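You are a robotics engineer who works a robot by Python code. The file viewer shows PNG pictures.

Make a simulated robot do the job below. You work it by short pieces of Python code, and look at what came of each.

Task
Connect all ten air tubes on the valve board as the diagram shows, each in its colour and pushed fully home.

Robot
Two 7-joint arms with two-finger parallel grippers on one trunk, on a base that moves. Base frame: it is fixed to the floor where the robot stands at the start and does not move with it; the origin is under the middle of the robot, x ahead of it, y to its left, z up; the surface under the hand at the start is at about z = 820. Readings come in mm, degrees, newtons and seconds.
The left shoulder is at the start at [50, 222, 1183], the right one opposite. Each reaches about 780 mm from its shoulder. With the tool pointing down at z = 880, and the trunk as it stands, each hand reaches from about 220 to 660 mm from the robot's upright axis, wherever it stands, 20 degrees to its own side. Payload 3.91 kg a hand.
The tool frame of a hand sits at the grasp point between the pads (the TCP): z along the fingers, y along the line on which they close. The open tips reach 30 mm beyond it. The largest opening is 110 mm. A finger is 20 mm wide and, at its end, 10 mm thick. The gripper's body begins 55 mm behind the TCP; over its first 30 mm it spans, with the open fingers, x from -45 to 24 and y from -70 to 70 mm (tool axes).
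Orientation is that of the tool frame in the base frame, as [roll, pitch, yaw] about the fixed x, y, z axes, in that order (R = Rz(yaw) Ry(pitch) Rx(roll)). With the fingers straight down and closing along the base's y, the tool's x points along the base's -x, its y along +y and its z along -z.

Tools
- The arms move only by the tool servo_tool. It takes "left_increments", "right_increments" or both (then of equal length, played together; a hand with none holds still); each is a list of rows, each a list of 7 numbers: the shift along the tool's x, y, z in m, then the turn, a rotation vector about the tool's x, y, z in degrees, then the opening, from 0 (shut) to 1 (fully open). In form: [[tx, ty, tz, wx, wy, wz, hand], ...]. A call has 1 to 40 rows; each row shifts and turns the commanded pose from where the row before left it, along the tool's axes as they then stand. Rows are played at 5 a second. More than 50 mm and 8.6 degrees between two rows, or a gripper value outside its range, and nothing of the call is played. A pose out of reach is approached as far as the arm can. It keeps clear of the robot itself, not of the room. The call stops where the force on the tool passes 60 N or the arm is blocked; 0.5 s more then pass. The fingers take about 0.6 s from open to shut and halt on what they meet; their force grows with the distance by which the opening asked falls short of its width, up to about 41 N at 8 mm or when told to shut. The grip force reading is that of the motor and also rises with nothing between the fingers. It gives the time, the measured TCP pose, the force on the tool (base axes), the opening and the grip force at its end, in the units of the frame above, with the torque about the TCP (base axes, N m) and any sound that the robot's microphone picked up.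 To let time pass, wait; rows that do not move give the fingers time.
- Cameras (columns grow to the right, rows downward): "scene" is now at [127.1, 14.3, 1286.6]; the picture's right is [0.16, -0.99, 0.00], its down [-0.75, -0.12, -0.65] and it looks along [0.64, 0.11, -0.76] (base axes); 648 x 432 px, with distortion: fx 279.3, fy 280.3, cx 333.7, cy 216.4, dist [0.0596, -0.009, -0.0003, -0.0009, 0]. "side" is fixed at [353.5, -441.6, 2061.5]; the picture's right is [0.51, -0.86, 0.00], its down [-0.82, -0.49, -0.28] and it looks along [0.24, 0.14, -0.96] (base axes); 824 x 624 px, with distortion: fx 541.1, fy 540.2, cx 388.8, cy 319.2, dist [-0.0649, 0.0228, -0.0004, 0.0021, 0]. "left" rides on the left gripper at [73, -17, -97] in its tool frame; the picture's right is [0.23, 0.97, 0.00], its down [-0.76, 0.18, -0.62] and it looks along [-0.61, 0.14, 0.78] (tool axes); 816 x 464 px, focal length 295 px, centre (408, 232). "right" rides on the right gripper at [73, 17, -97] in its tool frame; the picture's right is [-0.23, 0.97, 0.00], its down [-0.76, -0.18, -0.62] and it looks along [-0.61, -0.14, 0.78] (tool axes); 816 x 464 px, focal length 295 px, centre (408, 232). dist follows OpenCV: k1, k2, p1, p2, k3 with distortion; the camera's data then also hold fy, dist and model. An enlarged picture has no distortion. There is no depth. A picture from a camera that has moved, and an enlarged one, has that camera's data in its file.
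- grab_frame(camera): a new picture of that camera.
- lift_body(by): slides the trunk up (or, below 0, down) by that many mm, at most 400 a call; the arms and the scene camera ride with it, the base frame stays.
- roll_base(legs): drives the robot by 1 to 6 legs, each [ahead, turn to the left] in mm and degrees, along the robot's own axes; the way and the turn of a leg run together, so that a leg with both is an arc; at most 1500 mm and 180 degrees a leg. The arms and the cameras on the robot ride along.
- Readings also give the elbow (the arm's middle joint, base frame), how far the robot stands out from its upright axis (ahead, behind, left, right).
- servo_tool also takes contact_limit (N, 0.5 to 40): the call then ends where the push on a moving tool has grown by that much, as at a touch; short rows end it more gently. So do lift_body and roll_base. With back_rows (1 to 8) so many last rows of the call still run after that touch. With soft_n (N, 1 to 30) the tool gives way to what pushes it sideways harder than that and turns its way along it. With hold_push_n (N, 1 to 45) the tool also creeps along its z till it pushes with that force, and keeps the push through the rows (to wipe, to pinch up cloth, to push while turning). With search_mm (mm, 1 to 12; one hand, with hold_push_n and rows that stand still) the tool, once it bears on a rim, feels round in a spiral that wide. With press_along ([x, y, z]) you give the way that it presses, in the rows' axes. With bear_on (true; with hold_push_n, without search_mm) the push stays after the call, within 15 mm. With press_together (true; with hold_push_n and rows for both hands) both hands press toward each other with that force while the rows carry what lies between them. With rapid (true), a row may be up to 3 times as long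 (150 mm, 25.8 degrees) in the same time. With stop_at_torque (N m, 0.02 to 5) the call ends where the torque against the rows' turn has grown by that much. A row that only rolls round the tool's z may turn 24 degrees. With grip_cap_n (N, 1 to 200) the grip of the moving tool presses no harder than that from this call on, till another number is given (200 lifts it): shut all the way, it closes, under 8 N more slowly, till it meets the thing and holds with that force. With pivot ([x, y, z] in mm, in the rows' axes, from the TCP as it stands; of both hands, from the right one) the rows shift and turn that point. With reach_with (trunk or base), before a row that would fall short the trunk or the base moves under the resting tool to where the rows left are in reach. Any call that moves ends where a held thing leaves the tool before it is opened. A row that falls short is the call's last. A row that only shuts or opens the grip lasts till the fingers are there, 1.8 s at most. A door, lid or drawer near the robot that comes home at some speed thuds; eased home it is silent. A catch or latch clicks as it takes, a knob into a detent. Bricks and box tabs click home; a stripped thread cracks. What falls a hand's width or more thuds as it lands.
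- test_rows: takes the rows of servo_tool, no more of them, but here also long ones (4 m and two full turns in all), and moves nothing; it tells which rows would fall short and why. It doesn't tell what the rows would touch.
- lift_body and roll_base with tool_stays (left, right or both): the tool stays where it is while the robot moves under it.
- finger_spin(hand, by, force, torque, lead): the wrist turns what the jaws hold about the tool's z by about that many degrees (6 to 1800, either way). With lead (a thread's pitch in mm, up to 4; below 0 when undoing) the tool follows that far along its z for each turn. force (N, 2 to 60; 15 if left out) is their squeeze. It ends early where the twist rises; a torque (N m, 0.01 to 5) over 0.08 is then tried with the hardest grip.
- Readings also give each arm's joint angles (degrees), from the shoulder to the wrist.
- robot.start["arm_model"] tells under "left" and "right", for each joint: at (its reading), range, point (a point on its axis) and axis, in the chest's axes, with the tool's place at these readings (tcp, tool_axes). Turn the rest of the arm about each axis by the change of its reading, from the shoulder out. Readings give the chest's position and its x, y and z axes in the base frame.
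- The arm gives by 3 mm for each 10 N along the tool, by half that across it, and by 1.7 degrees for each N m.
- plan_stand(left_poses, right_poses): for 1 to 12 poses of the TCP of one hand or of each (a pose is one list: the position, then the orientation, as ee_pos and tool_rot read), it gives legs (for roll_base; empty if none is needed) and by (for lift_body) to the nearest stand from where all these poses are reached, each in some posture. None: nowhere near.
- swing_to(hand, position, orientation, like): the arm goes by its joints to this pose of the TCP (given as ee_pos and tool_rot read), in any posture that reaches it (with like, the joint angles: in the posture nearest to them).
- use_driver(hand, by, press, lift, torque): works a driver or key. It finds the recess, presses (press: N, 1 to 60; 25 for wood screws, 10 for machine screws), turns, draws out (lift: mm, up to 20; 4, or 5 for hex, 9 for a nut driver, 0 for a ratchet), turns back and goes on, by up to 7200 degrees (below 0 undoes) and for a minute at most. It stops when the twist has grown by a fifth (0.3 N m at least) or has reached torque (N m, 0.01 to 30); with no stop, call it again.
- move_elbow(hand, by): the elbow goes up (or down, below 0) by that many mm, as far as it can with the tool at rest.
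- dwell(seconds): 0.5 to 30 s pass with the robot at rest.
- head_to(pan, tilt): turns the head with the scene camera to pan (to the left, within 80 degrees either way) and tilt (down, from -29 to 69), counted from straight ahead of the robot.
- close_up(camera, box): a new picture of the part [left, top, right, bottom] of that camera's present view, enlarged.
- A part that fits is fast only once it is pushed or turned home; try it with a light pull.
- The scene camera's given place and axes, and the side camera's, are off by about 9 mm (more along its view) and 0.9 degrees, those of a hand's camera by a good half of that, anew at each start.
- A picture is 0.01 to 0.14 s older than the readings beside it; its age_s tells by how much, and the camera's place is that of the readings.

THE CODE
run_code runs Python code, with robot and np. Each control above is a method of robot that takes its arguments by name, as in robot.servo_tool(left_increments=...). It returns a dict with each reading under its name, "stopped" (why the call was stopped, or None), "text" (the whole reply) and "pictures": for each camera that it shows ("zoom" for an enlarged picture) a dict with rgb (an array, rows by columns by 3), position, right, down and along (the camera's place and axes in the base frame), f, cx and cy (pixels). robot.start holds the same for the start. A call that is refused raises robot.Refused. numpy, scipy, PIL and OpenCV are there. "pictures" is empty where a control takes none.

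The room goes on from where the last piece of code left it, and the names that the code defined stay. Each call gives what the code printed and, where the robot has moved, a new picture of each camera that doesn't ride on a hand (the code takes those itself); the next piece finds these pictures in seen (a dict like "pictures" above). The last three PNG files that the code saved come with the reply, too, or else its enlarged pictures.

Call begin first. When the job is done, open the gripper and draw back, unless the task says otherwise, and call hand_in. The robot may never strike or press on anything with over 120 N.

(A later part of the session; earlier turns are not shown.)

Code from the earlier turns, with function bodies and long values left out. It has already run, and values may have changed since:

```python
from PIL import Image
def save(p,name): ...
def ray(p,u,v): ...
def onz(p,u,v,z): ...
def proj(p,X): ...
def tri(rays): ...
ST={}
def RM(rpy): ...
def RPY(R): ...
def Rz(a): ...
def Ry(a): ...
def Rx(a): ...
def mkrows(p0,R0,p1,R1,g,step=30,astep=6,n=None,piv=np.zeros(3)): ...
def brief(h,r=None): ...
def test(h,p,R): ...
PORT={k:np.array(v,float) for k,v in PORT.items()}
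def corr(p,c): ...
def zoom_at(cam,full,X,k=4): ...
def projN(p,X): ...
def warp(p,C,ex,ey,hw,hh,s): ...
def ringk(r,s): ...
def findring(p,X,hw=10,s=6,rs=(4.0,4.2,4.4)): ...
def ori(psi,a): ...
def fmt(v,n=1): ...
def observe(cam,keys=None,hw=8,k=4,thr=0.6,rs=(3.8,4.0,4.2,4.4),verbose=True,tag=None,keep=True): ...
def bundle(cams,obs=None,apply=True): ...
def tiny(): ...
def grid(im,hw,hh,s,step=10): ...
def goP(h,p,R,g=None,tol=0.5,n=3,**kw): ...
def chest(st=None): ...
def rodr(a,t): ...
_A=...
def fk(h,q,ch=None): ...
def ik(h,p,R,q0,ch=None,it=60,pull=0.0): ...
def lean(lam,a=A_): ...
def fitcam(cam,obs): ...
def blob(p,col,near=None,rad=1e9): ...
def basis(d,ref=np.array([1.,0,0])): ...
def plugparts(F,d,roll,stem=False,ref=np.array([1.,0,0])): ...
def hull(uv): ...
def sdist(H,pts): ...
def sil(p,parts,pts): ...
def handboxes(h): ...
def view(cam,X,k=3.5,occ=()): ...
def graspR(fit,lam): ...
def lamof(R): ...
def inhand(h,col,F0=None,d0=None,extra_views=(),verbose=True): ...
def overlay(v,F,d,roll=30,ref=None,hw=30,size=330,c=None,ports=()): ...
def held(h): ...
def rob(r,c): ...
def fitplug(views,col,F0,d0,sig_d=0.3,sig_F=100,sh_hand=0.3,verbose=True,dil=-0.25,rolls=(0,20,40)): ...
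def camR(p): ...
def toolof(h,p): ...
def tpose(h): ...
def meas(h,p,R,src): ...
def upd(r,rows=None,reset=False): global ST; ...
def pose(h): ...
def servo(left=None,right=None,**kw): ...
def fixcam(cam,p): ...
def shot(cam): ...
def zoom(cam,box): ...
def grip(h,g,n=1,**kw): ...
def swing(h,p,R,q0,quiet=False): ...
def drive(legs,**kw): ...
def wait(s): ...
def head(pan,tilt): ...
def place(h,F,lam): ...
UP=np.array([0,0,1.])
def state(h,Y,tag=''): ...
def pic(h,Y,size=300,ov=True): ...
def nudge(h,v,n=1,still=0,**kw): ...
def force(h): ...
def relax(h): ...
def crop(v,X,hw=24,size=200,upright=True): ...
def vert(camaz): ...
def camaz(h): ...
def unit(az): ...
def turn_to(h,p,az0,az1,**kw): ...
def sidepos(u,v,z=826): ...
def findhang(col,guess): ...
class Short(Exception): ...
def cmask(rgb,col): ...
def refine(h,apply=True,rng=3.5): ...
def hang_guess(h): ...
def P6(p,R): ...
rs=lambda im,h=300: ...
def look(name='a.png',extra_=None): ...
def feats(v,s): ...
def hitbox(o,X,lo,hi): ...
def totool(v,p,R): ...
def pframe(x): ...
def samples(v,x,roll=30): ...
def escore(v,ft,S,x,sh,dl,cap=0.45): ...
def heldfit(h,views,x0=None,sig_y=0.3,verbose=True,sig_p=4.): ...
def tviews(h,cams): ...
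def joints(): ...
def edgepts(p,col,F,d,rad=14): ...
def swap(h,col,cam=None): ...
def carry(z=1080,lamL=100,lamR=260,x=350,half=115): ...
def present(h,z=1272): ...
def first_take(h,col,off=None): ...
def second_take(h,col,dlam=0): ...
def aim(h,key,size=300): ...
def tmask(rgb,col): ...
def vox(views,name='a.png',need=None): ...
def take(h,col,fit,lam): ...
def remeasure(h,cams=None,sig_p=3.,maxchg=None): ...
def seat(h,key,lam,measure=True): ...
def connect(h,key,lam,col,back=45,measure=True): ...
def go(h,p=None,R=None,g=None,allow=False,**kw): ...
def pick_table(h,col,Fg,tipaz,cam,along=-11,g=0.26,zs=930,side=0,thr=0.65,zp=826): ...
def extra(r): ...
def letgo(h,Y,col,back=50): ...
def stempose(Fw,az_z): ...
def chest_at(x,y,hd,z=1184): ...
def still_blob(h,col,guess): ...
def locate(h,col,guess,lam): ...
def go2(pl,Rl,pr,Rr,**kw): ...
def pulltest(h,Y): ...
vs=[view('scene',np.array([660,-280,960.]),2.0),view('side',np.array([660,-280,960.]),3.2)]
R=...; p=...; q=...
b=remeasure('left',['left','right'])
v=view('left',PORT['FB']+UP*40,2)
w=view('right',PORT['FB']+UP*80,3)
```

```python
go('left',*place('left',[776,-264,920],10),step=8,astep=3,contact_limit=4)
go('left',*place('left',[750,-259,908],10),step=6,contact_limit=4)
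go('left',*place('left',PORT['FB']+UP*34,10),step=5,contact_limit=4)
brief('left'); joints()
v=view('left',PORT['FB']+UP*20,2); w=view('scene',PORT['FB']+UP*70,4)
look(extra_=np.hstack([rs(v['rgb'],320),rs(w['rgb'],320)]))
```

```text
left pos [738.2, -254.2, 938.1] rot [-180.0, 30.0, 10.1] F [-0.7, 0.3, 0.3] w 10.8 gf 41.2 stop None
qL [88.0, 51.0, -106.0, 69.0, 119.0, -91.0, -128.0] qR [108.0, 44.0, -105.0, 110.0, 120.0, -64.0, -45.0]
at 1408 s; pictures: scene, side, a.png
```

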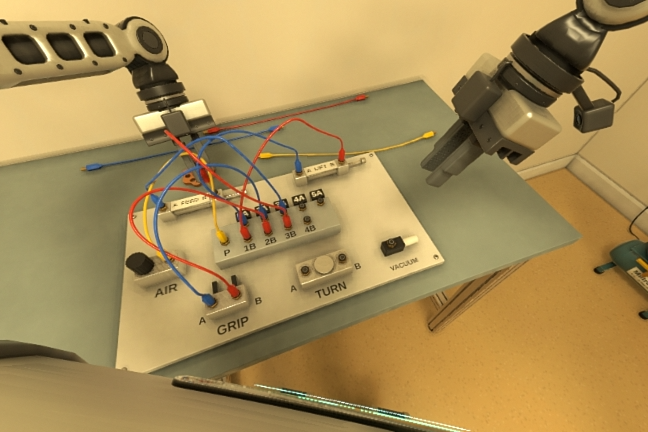

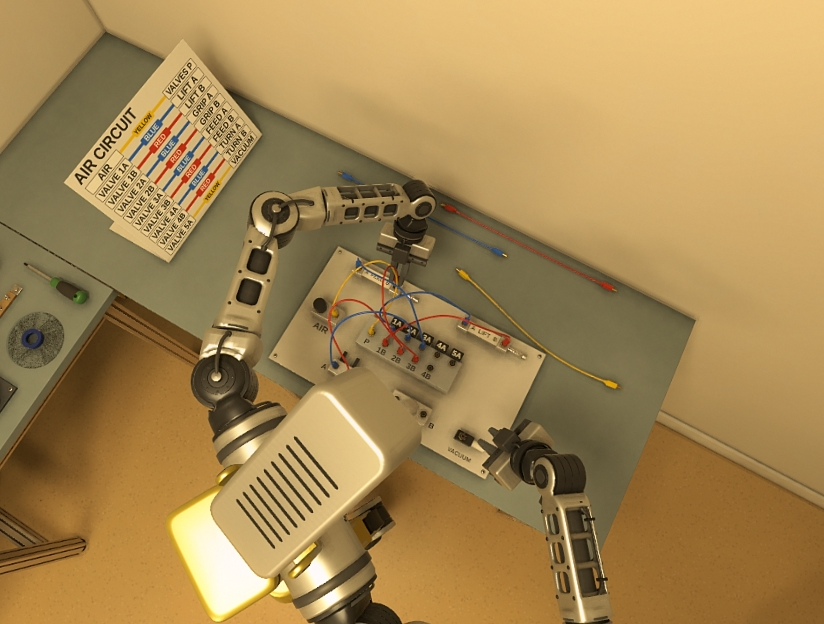

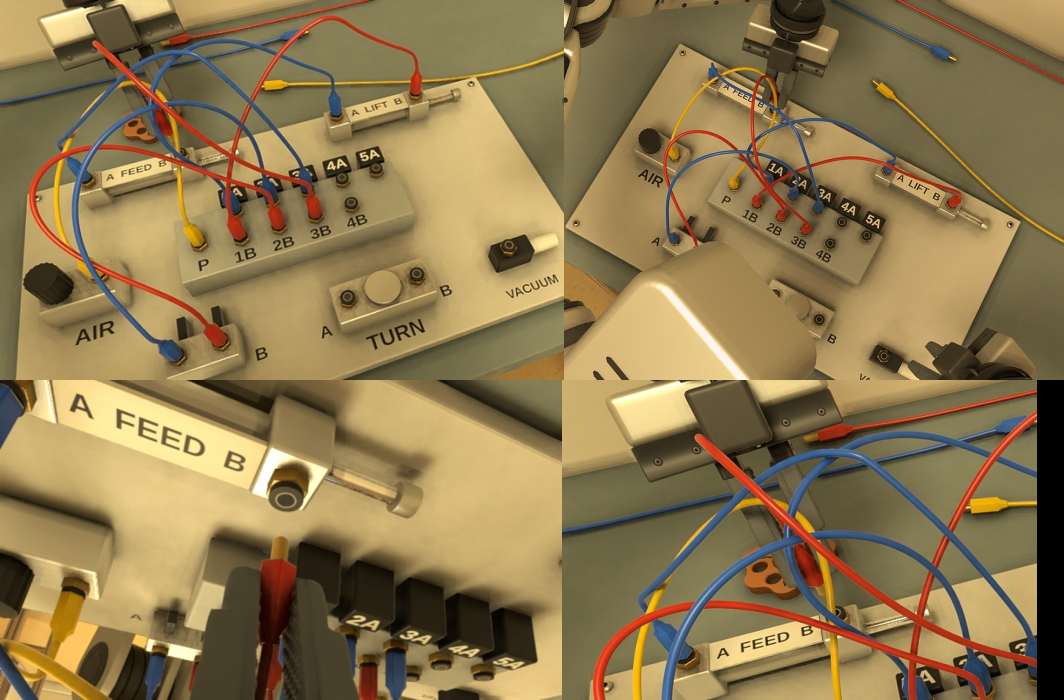

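```python
im=connect('left','FB',10,'red',back=45)
joints(); look(extra_=im)
```

```text
held left [8.5, 0.1, 33.9] a 30.5 change [0.0, 0.0, -0.0] 0.6 [0.33]
FB ring 0.74 off [-0.6, 0.1, 0.7] tip-ring [0.7, -0.5, 8.3]
FB ring 0.69 off [-0.6, 0.7, 0.5] tip-ring [0.3, -0.9, 5.4]
  ['the left tool went since the first touch: [0.7, 0.0, -8.7]', 'heard: snap']
in face-port [0.8, -0.9, 0.2] F [-1.7, 0.8, 1.8] M [-0.02, 0.03, 0.01] w 10.8 | stopped in row 3 (left hand): it sank and bears again, or is held from
pull [-1.3, -2.9, -9.9] 3.0 push [-1.9, -0.2, 8.0]
relaxed face-port [0.7, -1.1, -0.7] F [0.1, -0.2, -0.1] M [-0.06, -0.01, 0.02] w 10.8 | 
qL [82.0, 42.0, -103.0, 46.0, 119.0, -97.0, -140.0] qR [108.0, 44.0, -105.0, 110.0, 120.0, -64.0, -45.0]
at 1428 s; pictures: scene, side, a.png
```

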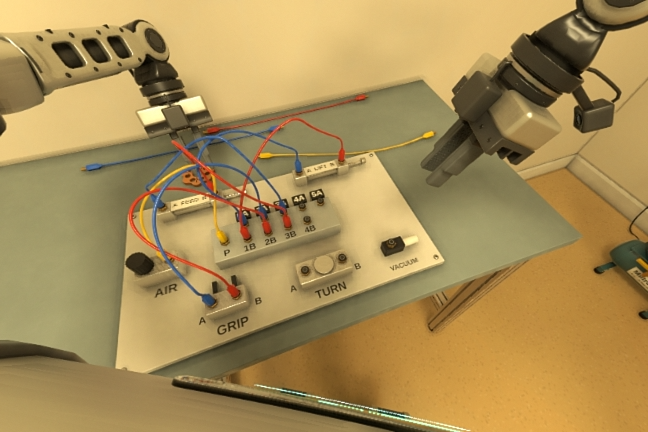

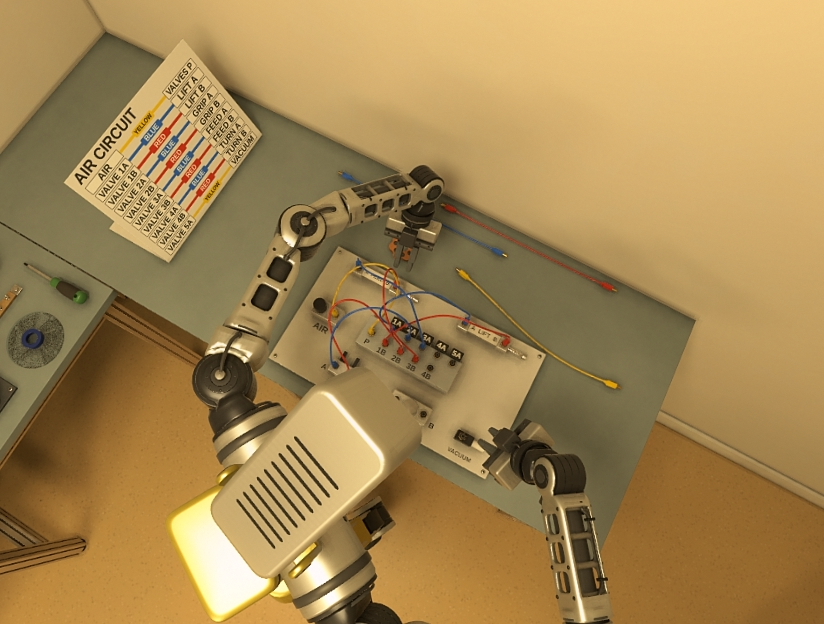

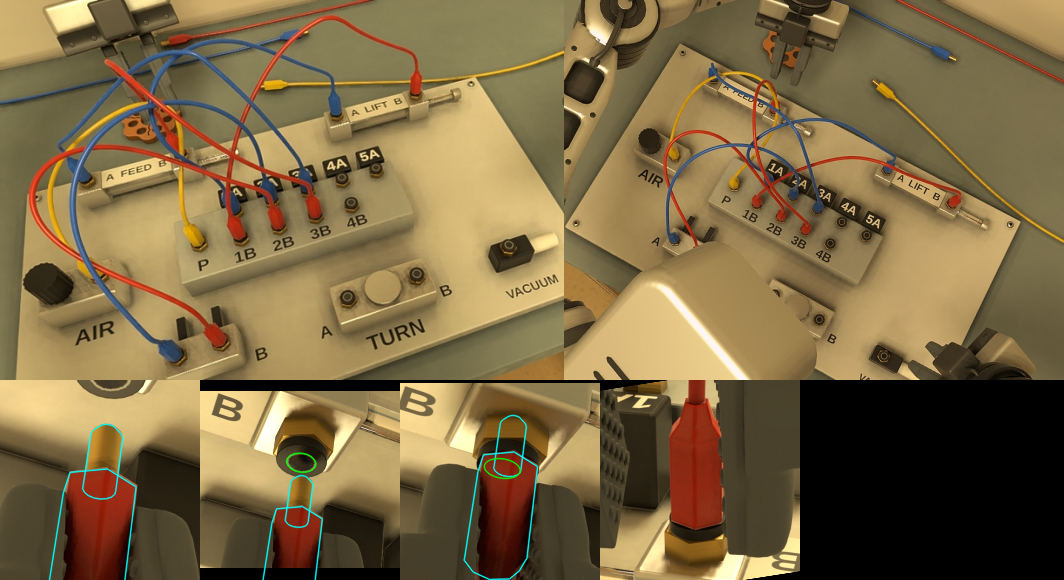

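```python
p,R=pose('left'); print(p)
go('left',p+[6,0,50],R,step=8,contact_limit=4)
go('left',p+[8,0,130],lean(15),step=10,contact_limit=4)
go('left',[780,-225,1110],lean(35),step=12,astep=4,contact_limit=4)
go('left',[690,-170,1150],lean(65),step=15,astep=4,contact_limit=5)
joints(); look()
```

```text
[ 782.4 -246.   919.2]
qL [117.0, 85.0, -96.0, 99.0, 125.0, -99.0, -65.0] qR [108.0, 44.0, -105.0, 110.0, 120.0, -64.0, -45.0]
at 1442 s; pictures: scene, side, a.png
```

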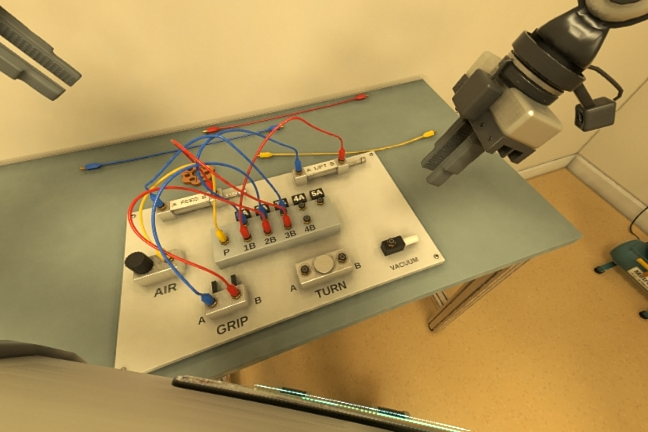

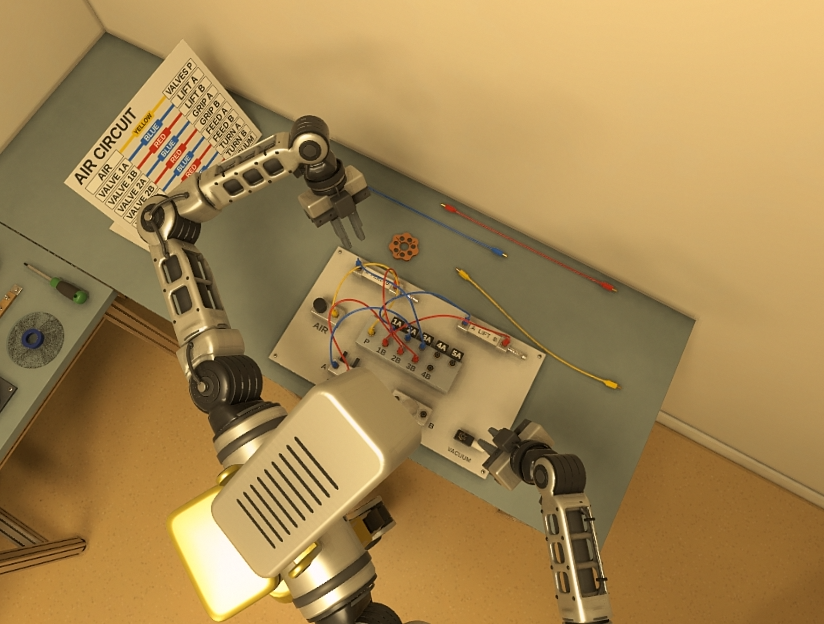

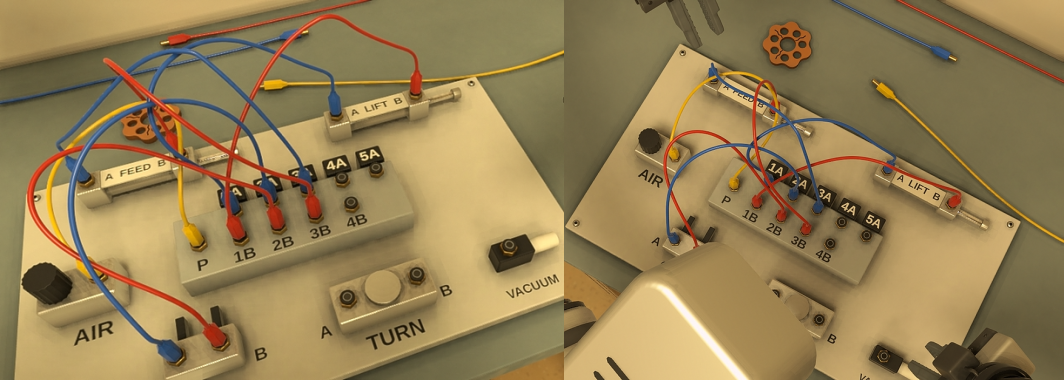

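```python
z=zoom('side',[320,150,660,410]); save(z,'a.png')
for n,uv in dict(bL=(345,175),bR=(499,252),rL=(449,208),rR=(607,287),yL=(463,273),yR=(611,383)).items(): print(n,fmt(sidepos(*uv,826),0))
print({k:v for k,v in ST.items() if 'stand' in k or 'ahead' in k or 'chest' in k})
qR=np.array(ST['right_joint angles'],float)
for hd in (15,25,35,45):
    for zc in (1196,1140,1100):
        ch=chest_at(195,-331,hd,zc); q=qR.copy(); o=[]
        for zz in (930,852):
            q,e,el=ik('right',np.array([949,-420,zz]),vert(270),q,ch); o.append((fmt(q,0),round(e,1)))
        print(hd,zc,o)
```

```text
bL [935.0, 18.0, 826.0]
bR [948.0, -421.0, 826.0]
rL [990.0, -257.0, 826.0]
rR [1003.0, -690.0, 826.0]
yL [854.0, -371.0, 826.0]
yR [792.0, -796.0, 826.0]
{'stands out': [464.0, 293.0, 571.0, 481.0], 'chest position': [193.6, -329.3, 1194.7], 'chest axes': [[0.8832, -0.4689, 0.0001], [0.4689, 0.8832, -0.0001], [-0.0001, 0.0001, 1.0]]}
15 1196 [([75.0, -10.0, -111.0, 3.0, 120.0, -77.0, -97.0], 47.8), ([74.0, 1.0, -115.0, 4.0, 126.0, -75.0, -91.0], 120.0)]
15 1140 [([82.0, -6.0, -114.0, 3.0, 119.0, -81.0, -93.0], 44.7), ([83.0, 10.0, -117.0, 12.0, 115.0, -63.0, -74.0], 49.8)]
15 1100 [([93.0, 9.0, -116.0, 7.0, 116.0, -77.0, -77.0], 80.8), ([86.0, 9.0, -117.0, 7.0, 116.0, -69.0, -77.0], 75.1)]
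25 1196 [([83.0, 19.0, -115.0, 5.0, 116.0, -74.0, -79.0], 24.6), ([77.0, 20.0, -115.0, 10.0, 117.0, -63.0, -77.0], 34.6)]
25 1140 [([90.0, 20.0, -115.0, 8.0, 115.0, -80.0, -78.0], 21.7), ([81.0, 18.0, -114.0, 5.0, 116.0, -72.0, -79.0], 26.6)]
25 1100 [([94.0, 20.0, -115.0, 8.0, 114.0, -84.0, -78.0], 21.6), ([86.0, 20.0, -115.0, 9.0, 115.0, -76.0, -77.0], 23.3)]
35 1196 [([83.0, 32.0, -116.0, 8.0, 118.0, -79.0, -80.0], 4.4), ([75.0, 31.0, -114.0, 8.0, 120.0, -69.0, -80.0], 14.0)]
35 1140 [([90.0, 32.0, -116.0, 8.0, 115.0, -86.0, -80.0], 1.6), ([81.0, 32.0, -114.0, 8.0, 117.0, -77.0, -80.0], 6.4)]
35 1100 [([94.0, 32.0, -115.0, 8.0, 114.0, -90.0, -80.0], 1.6), ([85.0, 32.0, -114.0, 8.0, 115.0, -82.0, -80.0], 3.1)]
45 1196 [([92.0, 58.0, -122.0, 37.0, 115.0, -74.0, -69.0], 0.2), ([76.0, 49.0, -118.0, 21.0, 124.0, -69.0, -77.0], 0.1)]
45 1140 [([101.0, 60.0, -120.0, 41.0, 110.0, -81.0, -67.0], 0.1), ([88.0, 56.0, -119.0, 35.0, 115.0, -72.0, -71.0], 0.0)]
45 1100 [([106.0, 60.0, -119.0, 41.0, 107.0, -86.0, -67.0], 0.1), ([94.0, 59.0, -118.0, 39.0, 111.0, -76.0, -68.0], 0.0)]
at 1442 s; pictures: a.png
```

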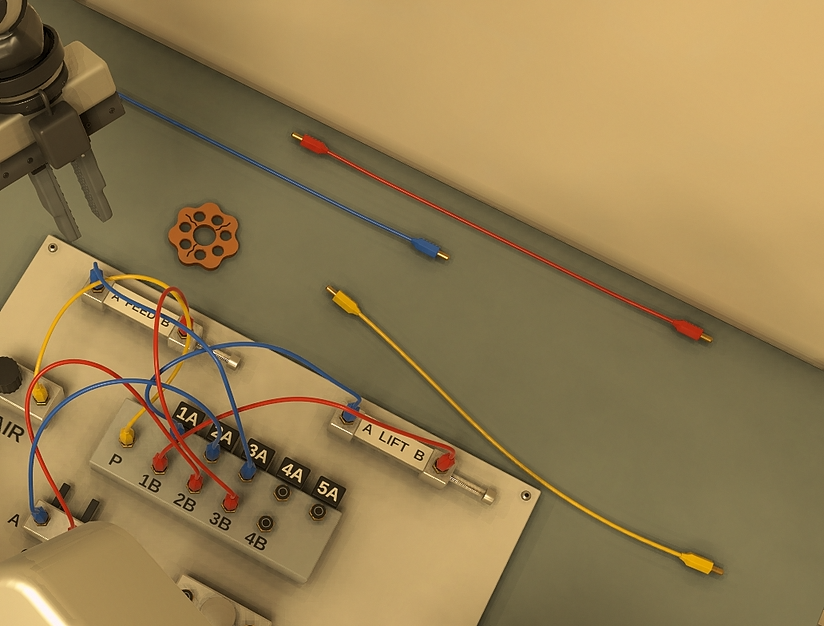

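```python
def chk(h,path,ch,q):
    for p,R in path:
        q,e,el=ik(h,np.array(p,float),R,q,ch); print(' ',fmt(np.array(p,float),0),fmt(q,0),round(e,1),fmt(el,0))
    return q
ch=chest_at(195,-275,45,1190)
path=[([700,-480,1130],vert(290)),([850,-440,1080],vert(280)),([949,-425,930],vert(272)),([949,-420,852],vert(272)),([945,-430,950],ori(105,-10)),([940,-450,1080],ori(130,-25)),([935,-470,1220],ori(150,-45)),([930,-490,1370],ori(160,-65))]
q=chk('right',path,ch,qR.copy())
print(_A['right']['rg'].T)
```

```text
[700.0, -480.0, 1130.0] [89.0, 113.0, -63.0, 115.0, 102.0, -114.0, -61.0] 0.1 [515.0, -666.0, 1200.0]
  [850.0, -440.0, 1080.0] [106.0, 89.0, -91.0, 81.0, 88.0, -105.0, -63.0] 0.1 [615.0, -590.0, 1196.0]
  [949.0, -425.0, 930.0] [86.0, 66.0, -103.0, 38.0, 103.0, -78.0, -76.0] 0.1 [672.0, -485.0, 1175.0]
  [949.0, -420.0, 852.0] [72.0, 57.0, -102.0, 24.0, 111.0, -70.0, -82.0] 0.2 [676.0, -447.0, 1132.0]
  [945.0, -430.0, 950.0] [95.0, 68.0, -113.0, 48.0, 94.0, -80.0, -79.0] 0.2 [670.0, -494.0, 1193.0]
  [940.0, -450.0, 1080.0] [119.0, 77.0, -115.0, 69.0, 70.0, -93.0, -96.0] 0.0 [646.0, -542.0, 1224.0]
  [935.0, -470.0, 1220.0] [137.0, 83.0, -111.0, 84.0, 49.0, -99.0, -118.0] 0.0 [625.0, -574.0, 1225.0]
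  [930.0, -490.0, 1370.0] [148.0, 80.0, -103.0, 84.0, 37.0, -94.0, -138.0] 0.0 [621.0, -573.0, 1246.0]
[[ -66.  -23. -147.    2. -164. -115. -172.]
 [ 170.  147.  147.  144.  164.  115.  172.]]
at 1442 s; pictures: none, as the robot has not moved
```

```python
def basepose():
    x,y,hd=ST['robot x, y, heading']; return np.array([x,y,0.]),hd
def loc(p):
    b,hd=basepose(); return b+Rz(hd)@np.array(p,float)
hd=basepose()[1]
go2(loc([400,130,1170]),lean(100+hd),loc([450,-140,1170]),lean(270+hd,10),step=20,astep=4)
joints()
drive([[-120,0],[0,28],[108,0],[0,45]])
brief('left');brief('right');joints(); head(-45,40)
```

```text
qL [118.0, 54.0, -96.0, 111.0, 123.0, -72.0, -22.0] qR [123.0, 38.0, -104.0, 92.0, 122.0, -88.0, -38.0]
base [195.6, -271.0, 45.6] None
left pos [386.6, 100.7, 1169.6] rot [-179.7, 30.1, 145.3] F [0.4, 0.4, 0.3] w 19.1 gf 0.0 stop None
right pos [615.5, -54.6, 1168.5] rot [179.8, 10.1, -44.8] F [-0.3, 0.1, -0.2] w 19.1 gf 0.1 stop None
qL [118.0, 54.0, -96.0, 111.0, 123.0, -72.0, -23.0] qR [123.0, 38.0, -104.0, 92.0, 122.0, -88.0, -38.0]
at 1452 s; pictures: scene, side
```

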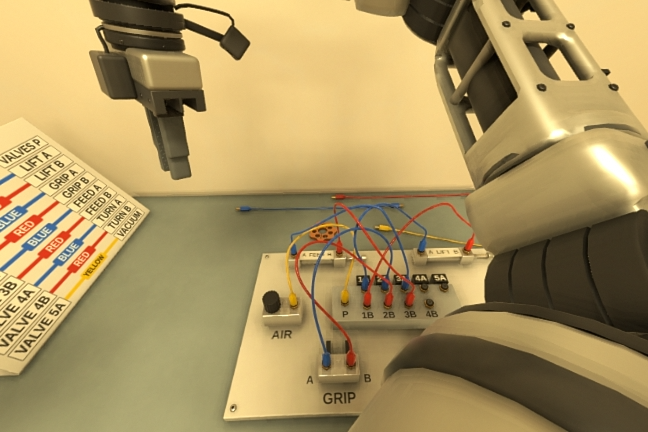

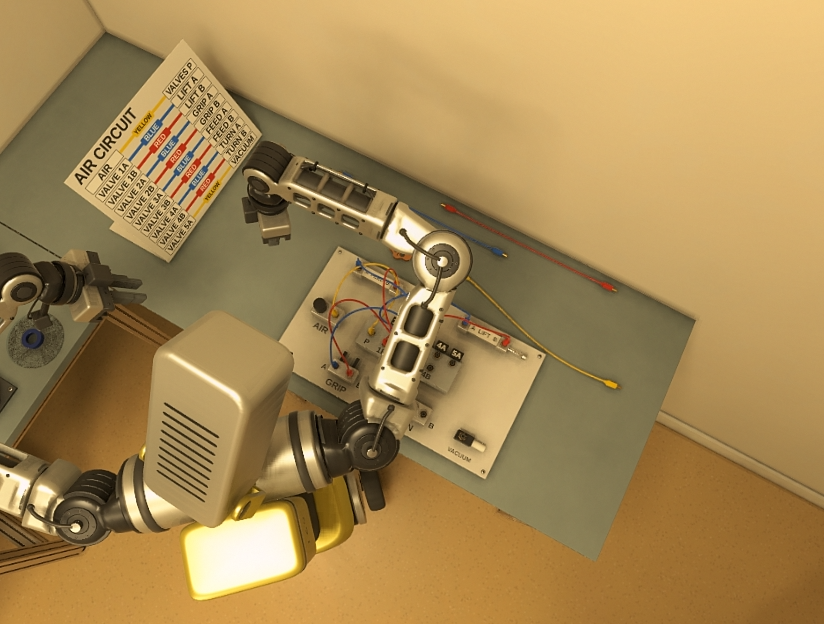

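```python
go('right',[800,-250,1130],lean(295,5),step=20,astep=4)
go('right',[900,-400,1050],vert(275),step=20,astep=4)
joints()
go('right',[945,-432,960],vert(272),g=0.5,step=12,astep=4,contact_limit=6)
brief('right'); joints(); print(ST['right_elbow'] if 'right_elbow' in ST else [k for k in ST])
save(shot('right'),'a.png')
```

```text
qL [118.0, 54.0, -96.0, 111.0, 123.0, -72.0, -23.0] qR [121.0, 77.0, -118.0, 67.0, 95.0, -94.0, -61.0]
right pos [945.3, -433.2, 961.2] rot [-179.7, -0.2, -87.9] F [-0.5, -1.1, 0.4] w 54.8 gf 0.1 stop None
qL [118.0, 54.0, -96.0, 111.0, 123.0, -72.0, -23.0] qR [103.0, 70.0, -124.0, 46.0, 108.0, -78.0, -74.0]
[667.7, -500.0, 1202.3]
at 1463 s; pictures: scene, side, a.png
```

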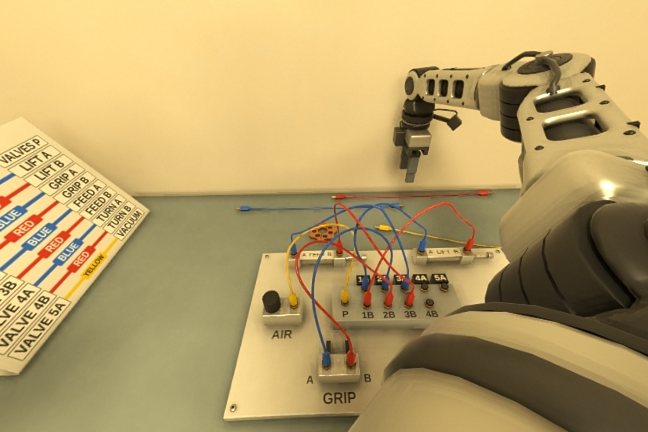

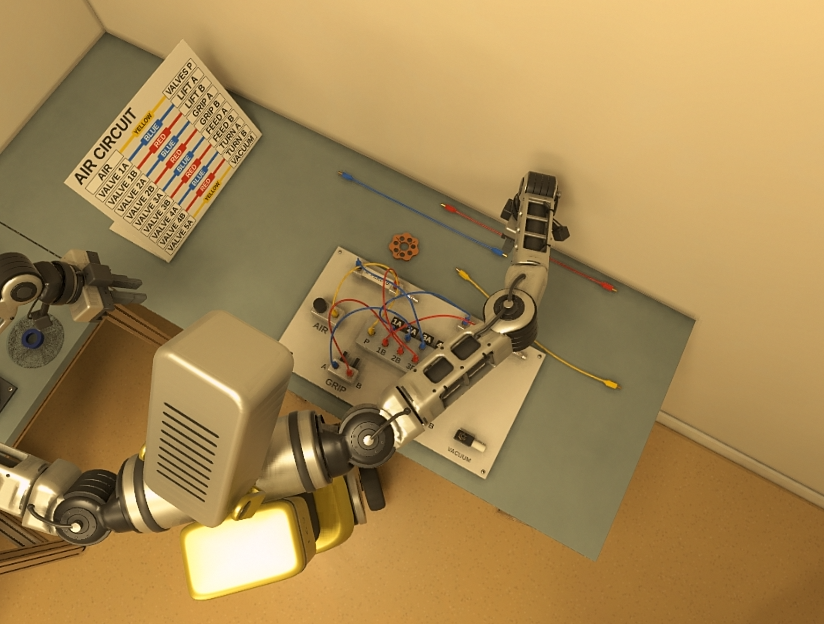

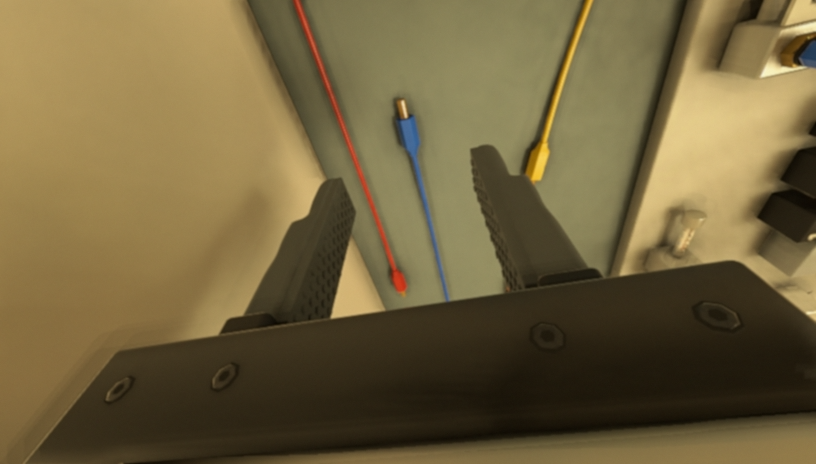

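```python
v=shot('right')
for uv in [(245,0),(320,165),(385,310)]: print('edge',fmt(onz(v,*uv,820),0))
for uv in [(298,0),(398,278),(407,133)]: print('tube',fmt(onz(v,*uv,824),0))
im=pick_table('right','blue',[948,-432,826],271,271,zs=940)
Image.fromarray(im).save('a.png'); joints()
```

```text
edge [1031.0, -516.0, 820.0]
edge [1027.0, -405.0, 820.0]
edge [1021.0, -205.0, 820.0]
tube [998.0, -509.0, 824.0]
tube [992.0, -262.0, 824.0]
tube [950.0, -418.0, 824.0]
blob [948.6, -418.1, 826.0]
fit F [948.9, -431.4, 826.7] d [0.029, -1.0, 0.004] roll 3 [(165, 0.9, [0.0, 0.1, -0.0])]
width 12.7 41.2 [-0.2, 0.5, -0.7]
qL [118.0, 54.0, -96.0, 111.0, 123.0, -72.0, -23.0] qR [78.0, 59.0, -116.0, 28.0, 121.0, -68.0, -82.0]
at 1467 s; pictures: scene, side, a.png
```

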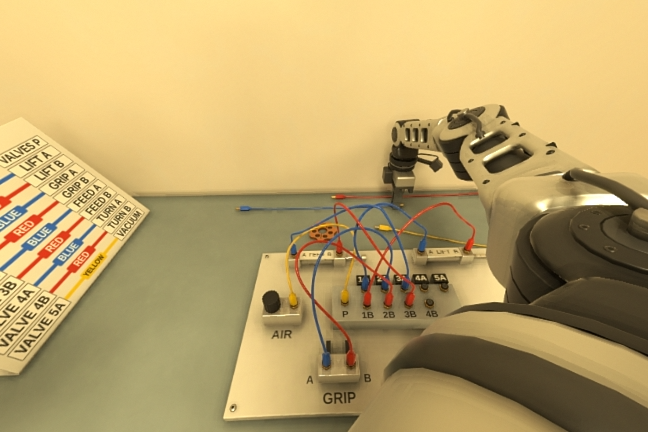

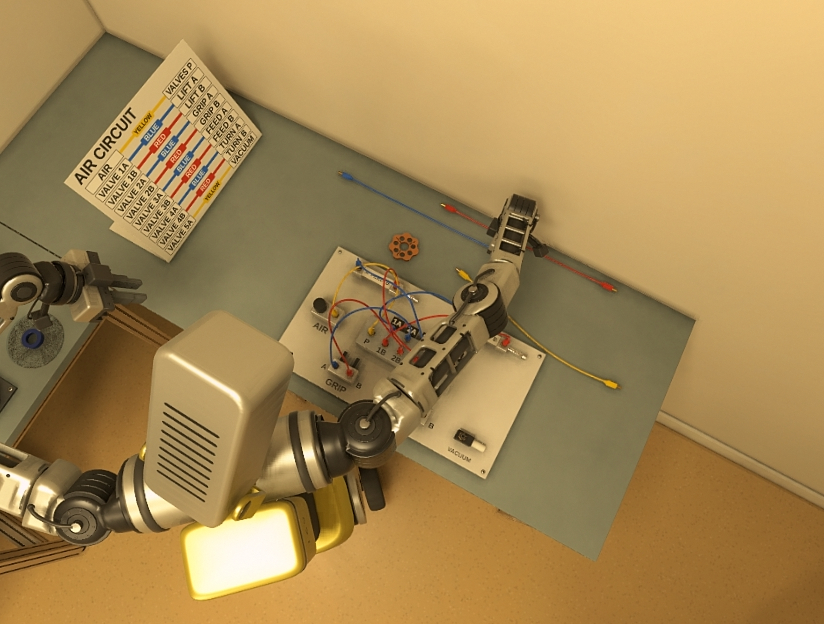

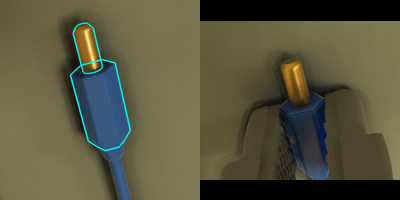

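```python
go('right',[948,-424,890],vert(271),step=10)
go('right',[945,-440,970],ori(100,-12),step=15,astep=3)
go('right',[940,-465,1090],ori(120,-30),step=15,astep=3)
go('right',[935,-490,1220],ori(140,-48),step=15,astep=3)
brief('right'); joints()
```

```text
right pos [933.1, -489.4, 1219.7] rot [-179.6, -47.8, -40.5] F [0.0, -0.5, 0.3] w 12.7 gf 41.1 stop None
qL [119.0, 54.0, -96.0, 111.0, 124.0, -73.0, -23.0] qR [136.0, 83.0, -110.0, 83.0, 43.0, -104.0, -113.0]
at 1475 s; pictures: scene, side
```

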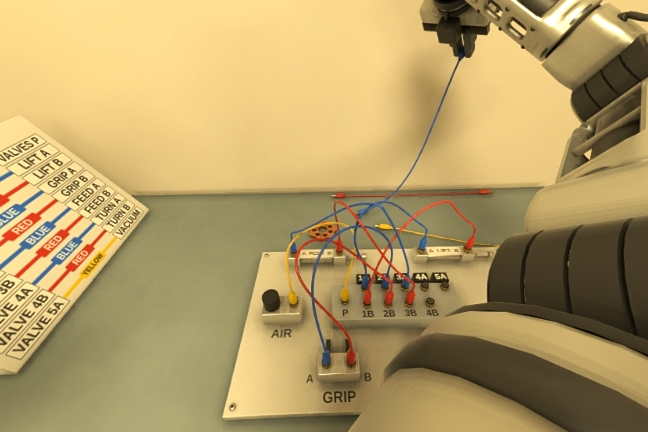

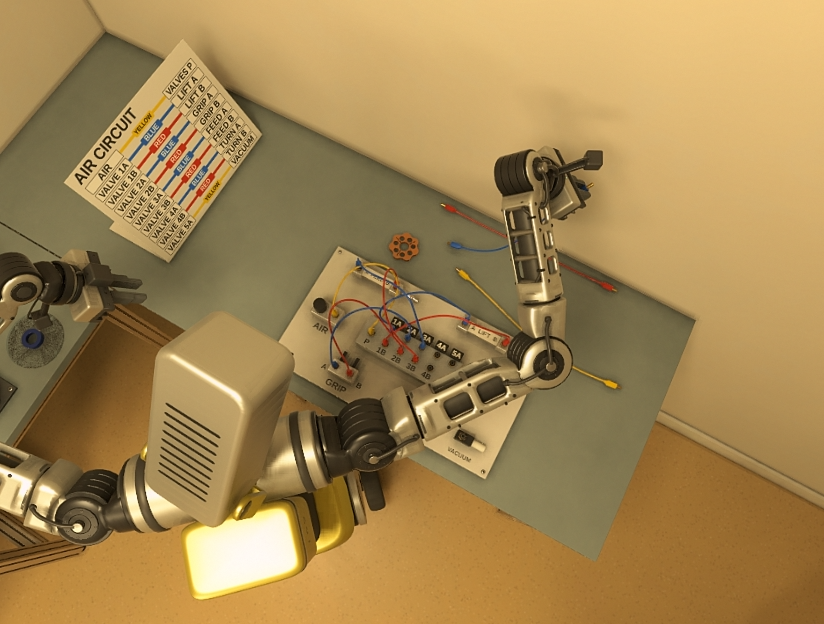

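```python
go('right',[945,-510,1300],ori(148,-60),step=10,astep=3)
go('right',[940,-530,1380],ori(152,-68),step=10,astep=3)
wait(1.5); brief('right'); joints()
save(view('scene',np.array([920,-500,950.]),3),'a.png')
```

```text
right pos [941.4, -529.2, 1380.1] rot [179.5, -68.0, -27.5] F [-0.3, 0.6, -0.6] w 12.7 gf 40.7 stop None
qL [119.0, 54.0, -96.0, 111.0, 124.0, -73.0, -23.0] qR [145.0, 80.0, -98.0, 78.0, 28.0, -94.0, -140.0]
at 1482 s; pictures: scene, side, a.png
```

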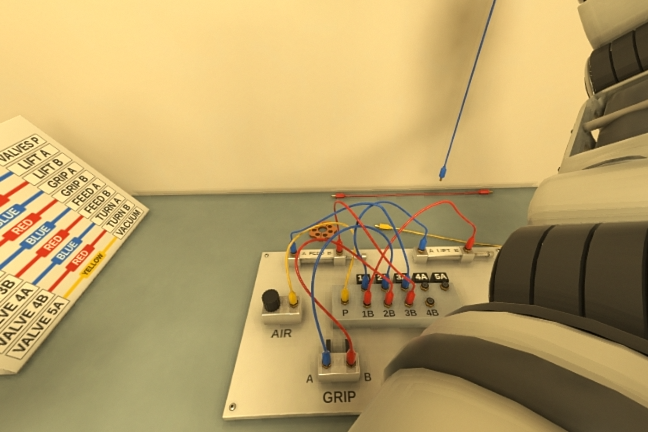

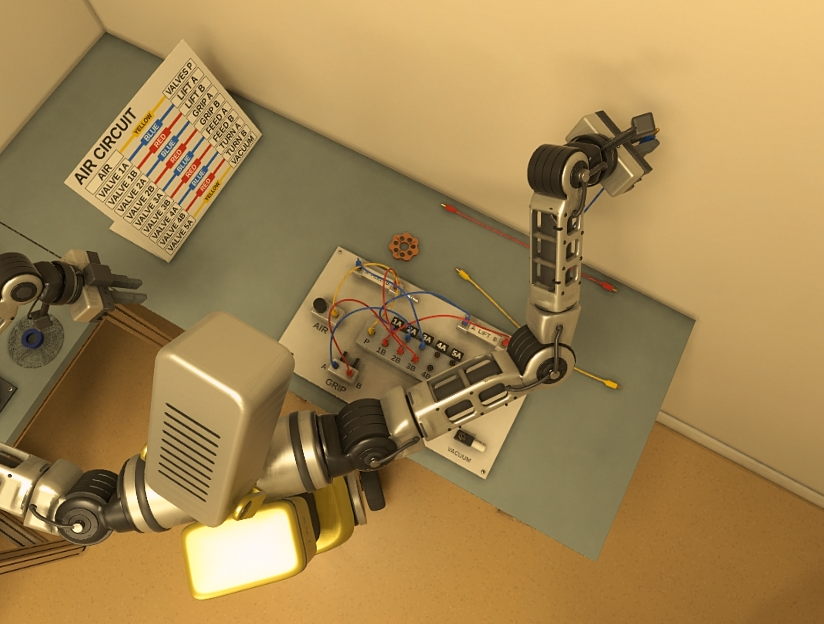

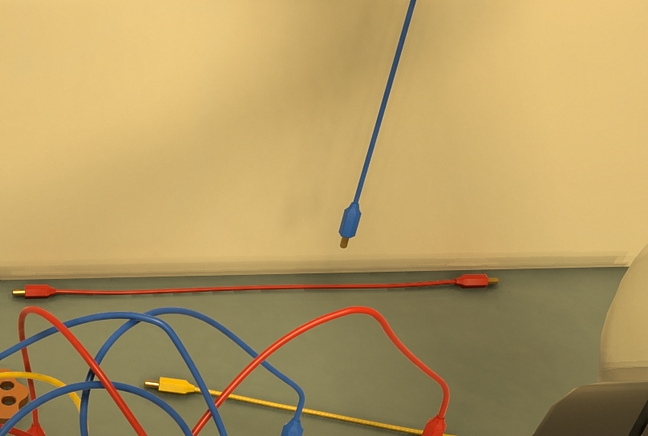

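```python
QL0=np.array([122,56,-104,117,121,-65,-17.]); QR0=np.array([126,56,-108,119,120,-60,-12.])
def tryst(x,y,hd,kR,lR,kL,lL):
    ch=chest_at(x,y,hd); b=np.array([x,y,0.]); o=[]
    for h,q,k,l,l0,sg in(('right',QR0,kR,lR,260,-1),('left',QL0,kL,lL,100,1)):
        F0=b+Rz(hd)@np.array([394,sg*115,1110]); F1=PORT[k]
        for s in np.linspace(0,1,8):
            p,R=place(h,F0+(F1-F0)*s,l0+hd+(l-l0-hd)*s); q,e,el=ik(h,p,R,q,ch)
        p,R=place(h,F1+unit(l)*55+UP*14,l); q2,e2,_=ik(h,p,R,q,ch)
        o.append('%s %s e%.0f q4ret %.0f e%.0f'%(h[0],fmt(q,0),e,q2[3],e2))
    print((x,y,hd),*o,sep=' | ')
for st in[(40,-390,0),(90,-390,0),(40,-330,0),(90,-330,0),(60,-330,-10)]:
    tryst(*st,'4A',260,'TA',190)
print()
for st in[(40,-390,0),(90,-390,0),(60,-450,0),(60,-390,-10)]:
    tryst(*st,'4B',265,'TB',190)
print()
for st in[(60,-390,0),(60,-450,0),(100,-500,0),(60,-390,-15)]:
    tryst(*st,'5A',285,'VAC',190)
```

```text
(40, -390, 0) | r [86.0, 14.0, -108.0, 51.0, 122.0, -55.0, -54.0] e0 q4ret 60 e0 | l [99.0, 5.0, -122.0, 100.0, 62.0, -69.0, 117.0] e0 q4ret 110 e0
(90, -390, 0) | r [90.0, 22.0, -112.0, 72.0, 117.0, -47.0, -42.0] e0 q4ret 79 e0 | l [99.0, 4.0, -121.0, 110.0, 59.0, -74.0, 126.0] e0 q4ret 118 e0
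(40, -330, 0) | r [87.0, 22.0, -108.0, 55.0, 124.0, -56.0, -59.0] e0 q4ret 61 e0 | l [99.0, -7.0, -122.0, 90.0, 68.0, -68.0, 116.0] e0 q4ret 99 e0
(90, -330, 0) | r [91.0, 30.0, -112.0, 75.0, 118.0, -48.0, -48.0] e0 q4ret 80 e0 | l [99.0, -8.0, -120.0, 99.0, 66.0, -73.0, 125.0] e0 q4ret 106 e0
(60, -330, -10) | r [85.0, 7.0, -106.0, 44.0, 124.0, -60.0, -63.0] e0 q4ret 52 e0 | l [99.0, 5.0, -122.0, 103.0, 64.0, -74.0, 127.0] e0 q4ret 110 e0

(40, -390, 0) | r [88.0, 19.0, -109.0, 63.0, 121.0, -53.0, -53.0] e0 q4ret 69 e0 | l [99.0, -9.0, -122.0, 88.0, 69.0, -67.0, 116.0] e0 q4ret 97 e0
(90, -390, 0) | r [92.0, 25.0, -113.0, 81.0, 115.0, -46.0, -42.0] e0 q4ret 86 e0 | l [99.0, -9.0, -121.0, 97.0, 67.0, -72.0, 125.0] e0 q4ret 105 e0
(60, -450, 0) | r [89.0, 12.0, -110.0, 65.0, 118.0, -49.0, -44.0] e0 q4ret 73 e0 | l [99.0, 3.0, -121.0, 103.0, 61.0, -70.0, 120.0] e0 q4ret 112 e0
(60, -390, -10) | r [86.0, 5.0, -107.0, 54.0, 121.0, -56.0, -57.0] e0 q4ret 61 e0 | l [99.0, 3.0, -122.0, 101.0, 65.0, -74.0, 126.0] e0 q4ret 108 e0

(60, -390, 0) | r [84.0, 13.0, -105.0, 41.0, 127.0, -71.0, -86.0] e0 q4ret 35 e0 | l [83.0, -22.0, -108.0, 66.0, 59.0, -80.0, 106.0] e0 q4ret 75 e0
(60, -450, 0) | r [83.0, 3.0, -104.0, 33.0, 127.0, -71.0, -84.0] e0 q4ret 31 e0 | l [98.0, -16.0, -122.0, 82.0, 72.0, -68.0, 117.0] e0 q4ret 91 e0
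(100, -500, 0) | r [85.0, 5.0, -105.0, 50.0, 124.0, -63.0, -71.0] e0 q4ret 51 e0 | l [98.0, -7.0, -120.0, 100.0, 64.0, -74.0, 127.0] e0 q4ret 108 e0
(60, -390, -15) | r [80.0, -18.0, -104.0, 7.0, 127.0, -77.0, -99.0] e22 q4ret 7 e27 | l [98.0, -9.0, -123.0, 83.0, 74.0, -72.0, 124.0] e0 q4ret 89 e0
at 1482 s; pictures: none, as the robot has not moved
```

```python
drive([[0,-21]]); wait(1)
save(view('scene',np.array([750,-650,950.]),1.6),'b.png')
brief('right')
```

```text
base [197.1, -273.5, 24.1] None
right pos [795.1, -784.5, 1379.6] rot [179.5, -67.9, -49.2] F [0.5, 0.3, -0.5] w 12.7 gf 41.8 stop None
at 1485 s; pictures: scene, side, b.png
```

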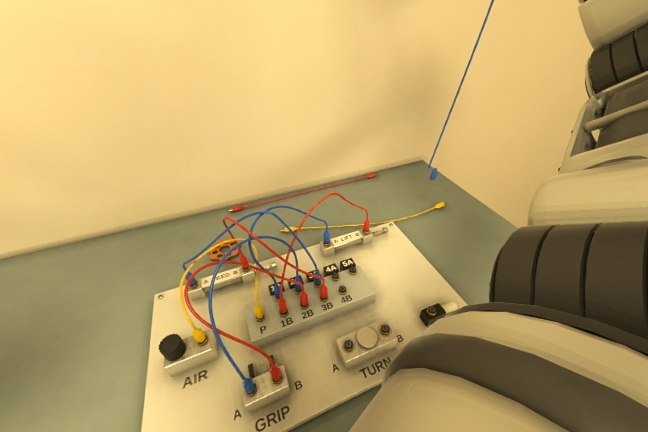

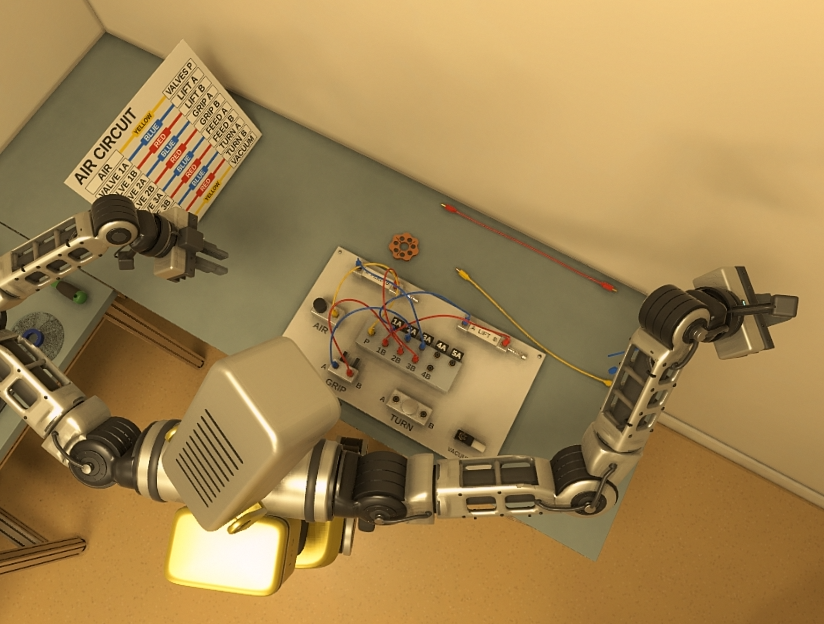

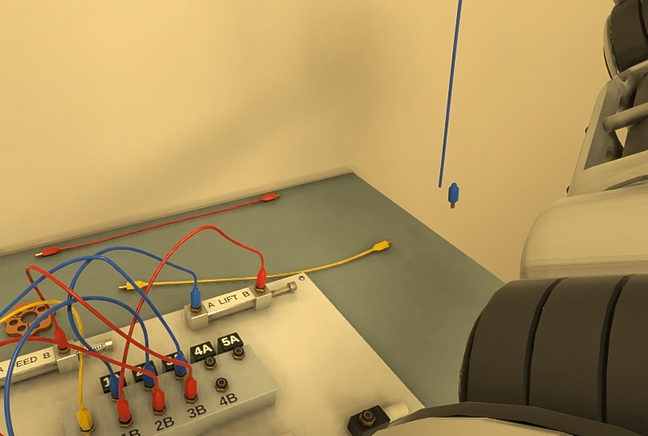

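```python
ims=[]
for i in range(3):
    wait(1.3); ims.append(rs(view('scene',np.array([780,-770,940.]),5)['rgb'],300))
Image.fromarray(np.hstack(ims)).save('a.png')
```

```text
at 1493 s; pictures: scene, side, a.png
```

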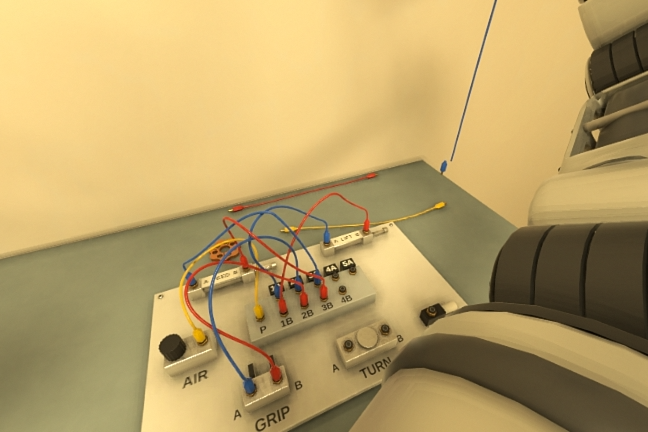

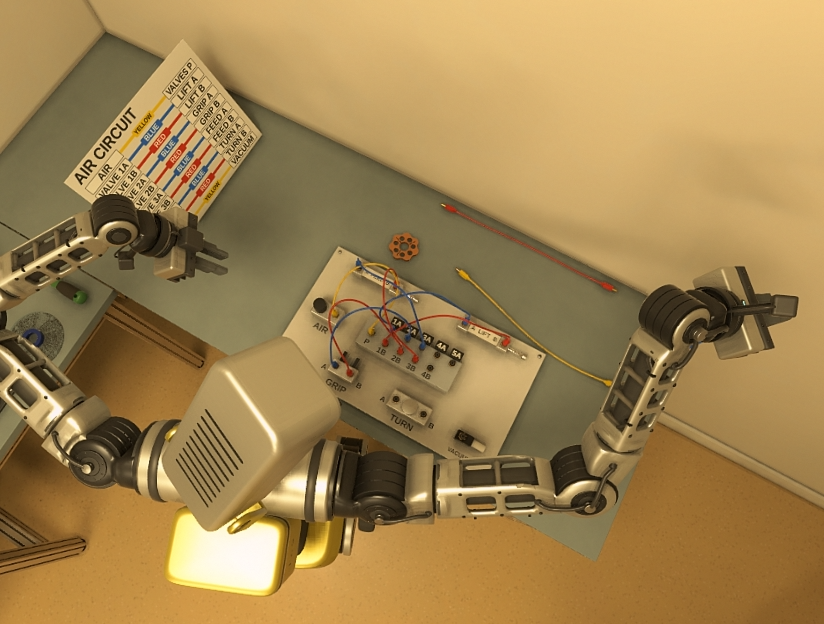

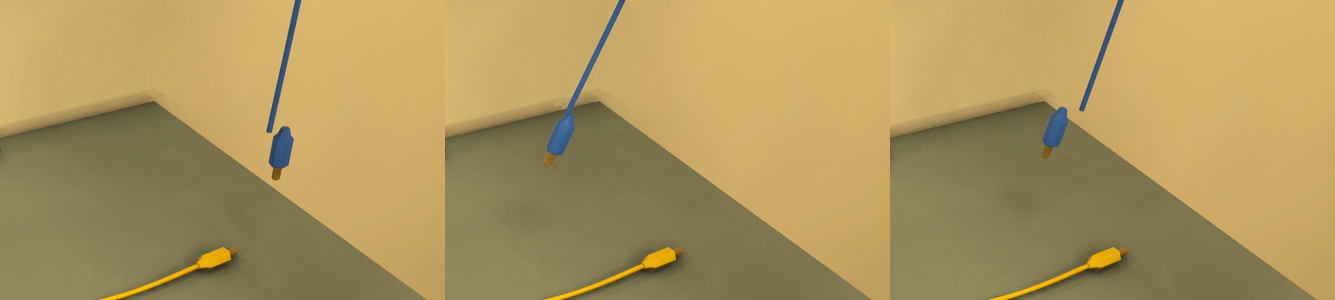

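```python
drive([[0,3],[-272,0]]); brief('right')
drive([[0,-27]],tool_stays='right'); brief('right'); joints()
b,hd=basepose(); YC=float(round(b[1])); print(YC,hd)
q=chk('right',[([480,YC-450,1340],ori(118,-52)),([380,YC-430,1300],ori(100,-35)),([325,YC-313,1285],ori(85,-15)),(present('right',1280),vert(268))],chest(),np.array(ST['right_joint angles'],float))
head(0,50)
```

```text
base [-46.1, -396.5, 26.6] None
right pos [575.9, -878.7, 1380.4] rot [179.6, -68.1, -46.2] F [0.2, -0.3, 0.2] w 12.7 gf 41.5 stop None
base [-47.0, -395.6, -0.3] None
right pos [571.9, -882.9, 1378.5] rot [179.3, -68.1, -46.3] F [0.6, -0.7, 0.0] w 12.7 gf 41.1 stop None
qL [118.0, 54.0, -95.0, 110.0, 124.0, -73.0, -22.0] qR [124.0, 40.0, -97.0, 53.0, 46.0, -77.0, -127.0]
-396.0 -0.3
  [480.0, -846.0, 1340.0] [124.0, 45.0, -91.0, 70.0, 50.0, -108.0, -114.0] 0.0 [184.0, -817.0, 1309.0]
  [380.0, -826.0, 1300.0] [150.0, 48.0, -126.0, 83.0, 88.0, -114.0, -86.0] 0.1 [113.0, -831.0, 1360.0]
  [325.0, -709.0, 1285.0] [158.0, 43.0, -130.0, 91.0, 122.0, -113.0, -53.0] 0.1 [97.0, -811.0, 1389.0]
  [315.0, -511.0, 1280.0] [135.0, 30.0, -93.0, 91.0, 130.0, -108.0, -22.0] 0.0 [190.0, -751.0, 1370.0]
at 1506 s; pictures: scene, side
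```

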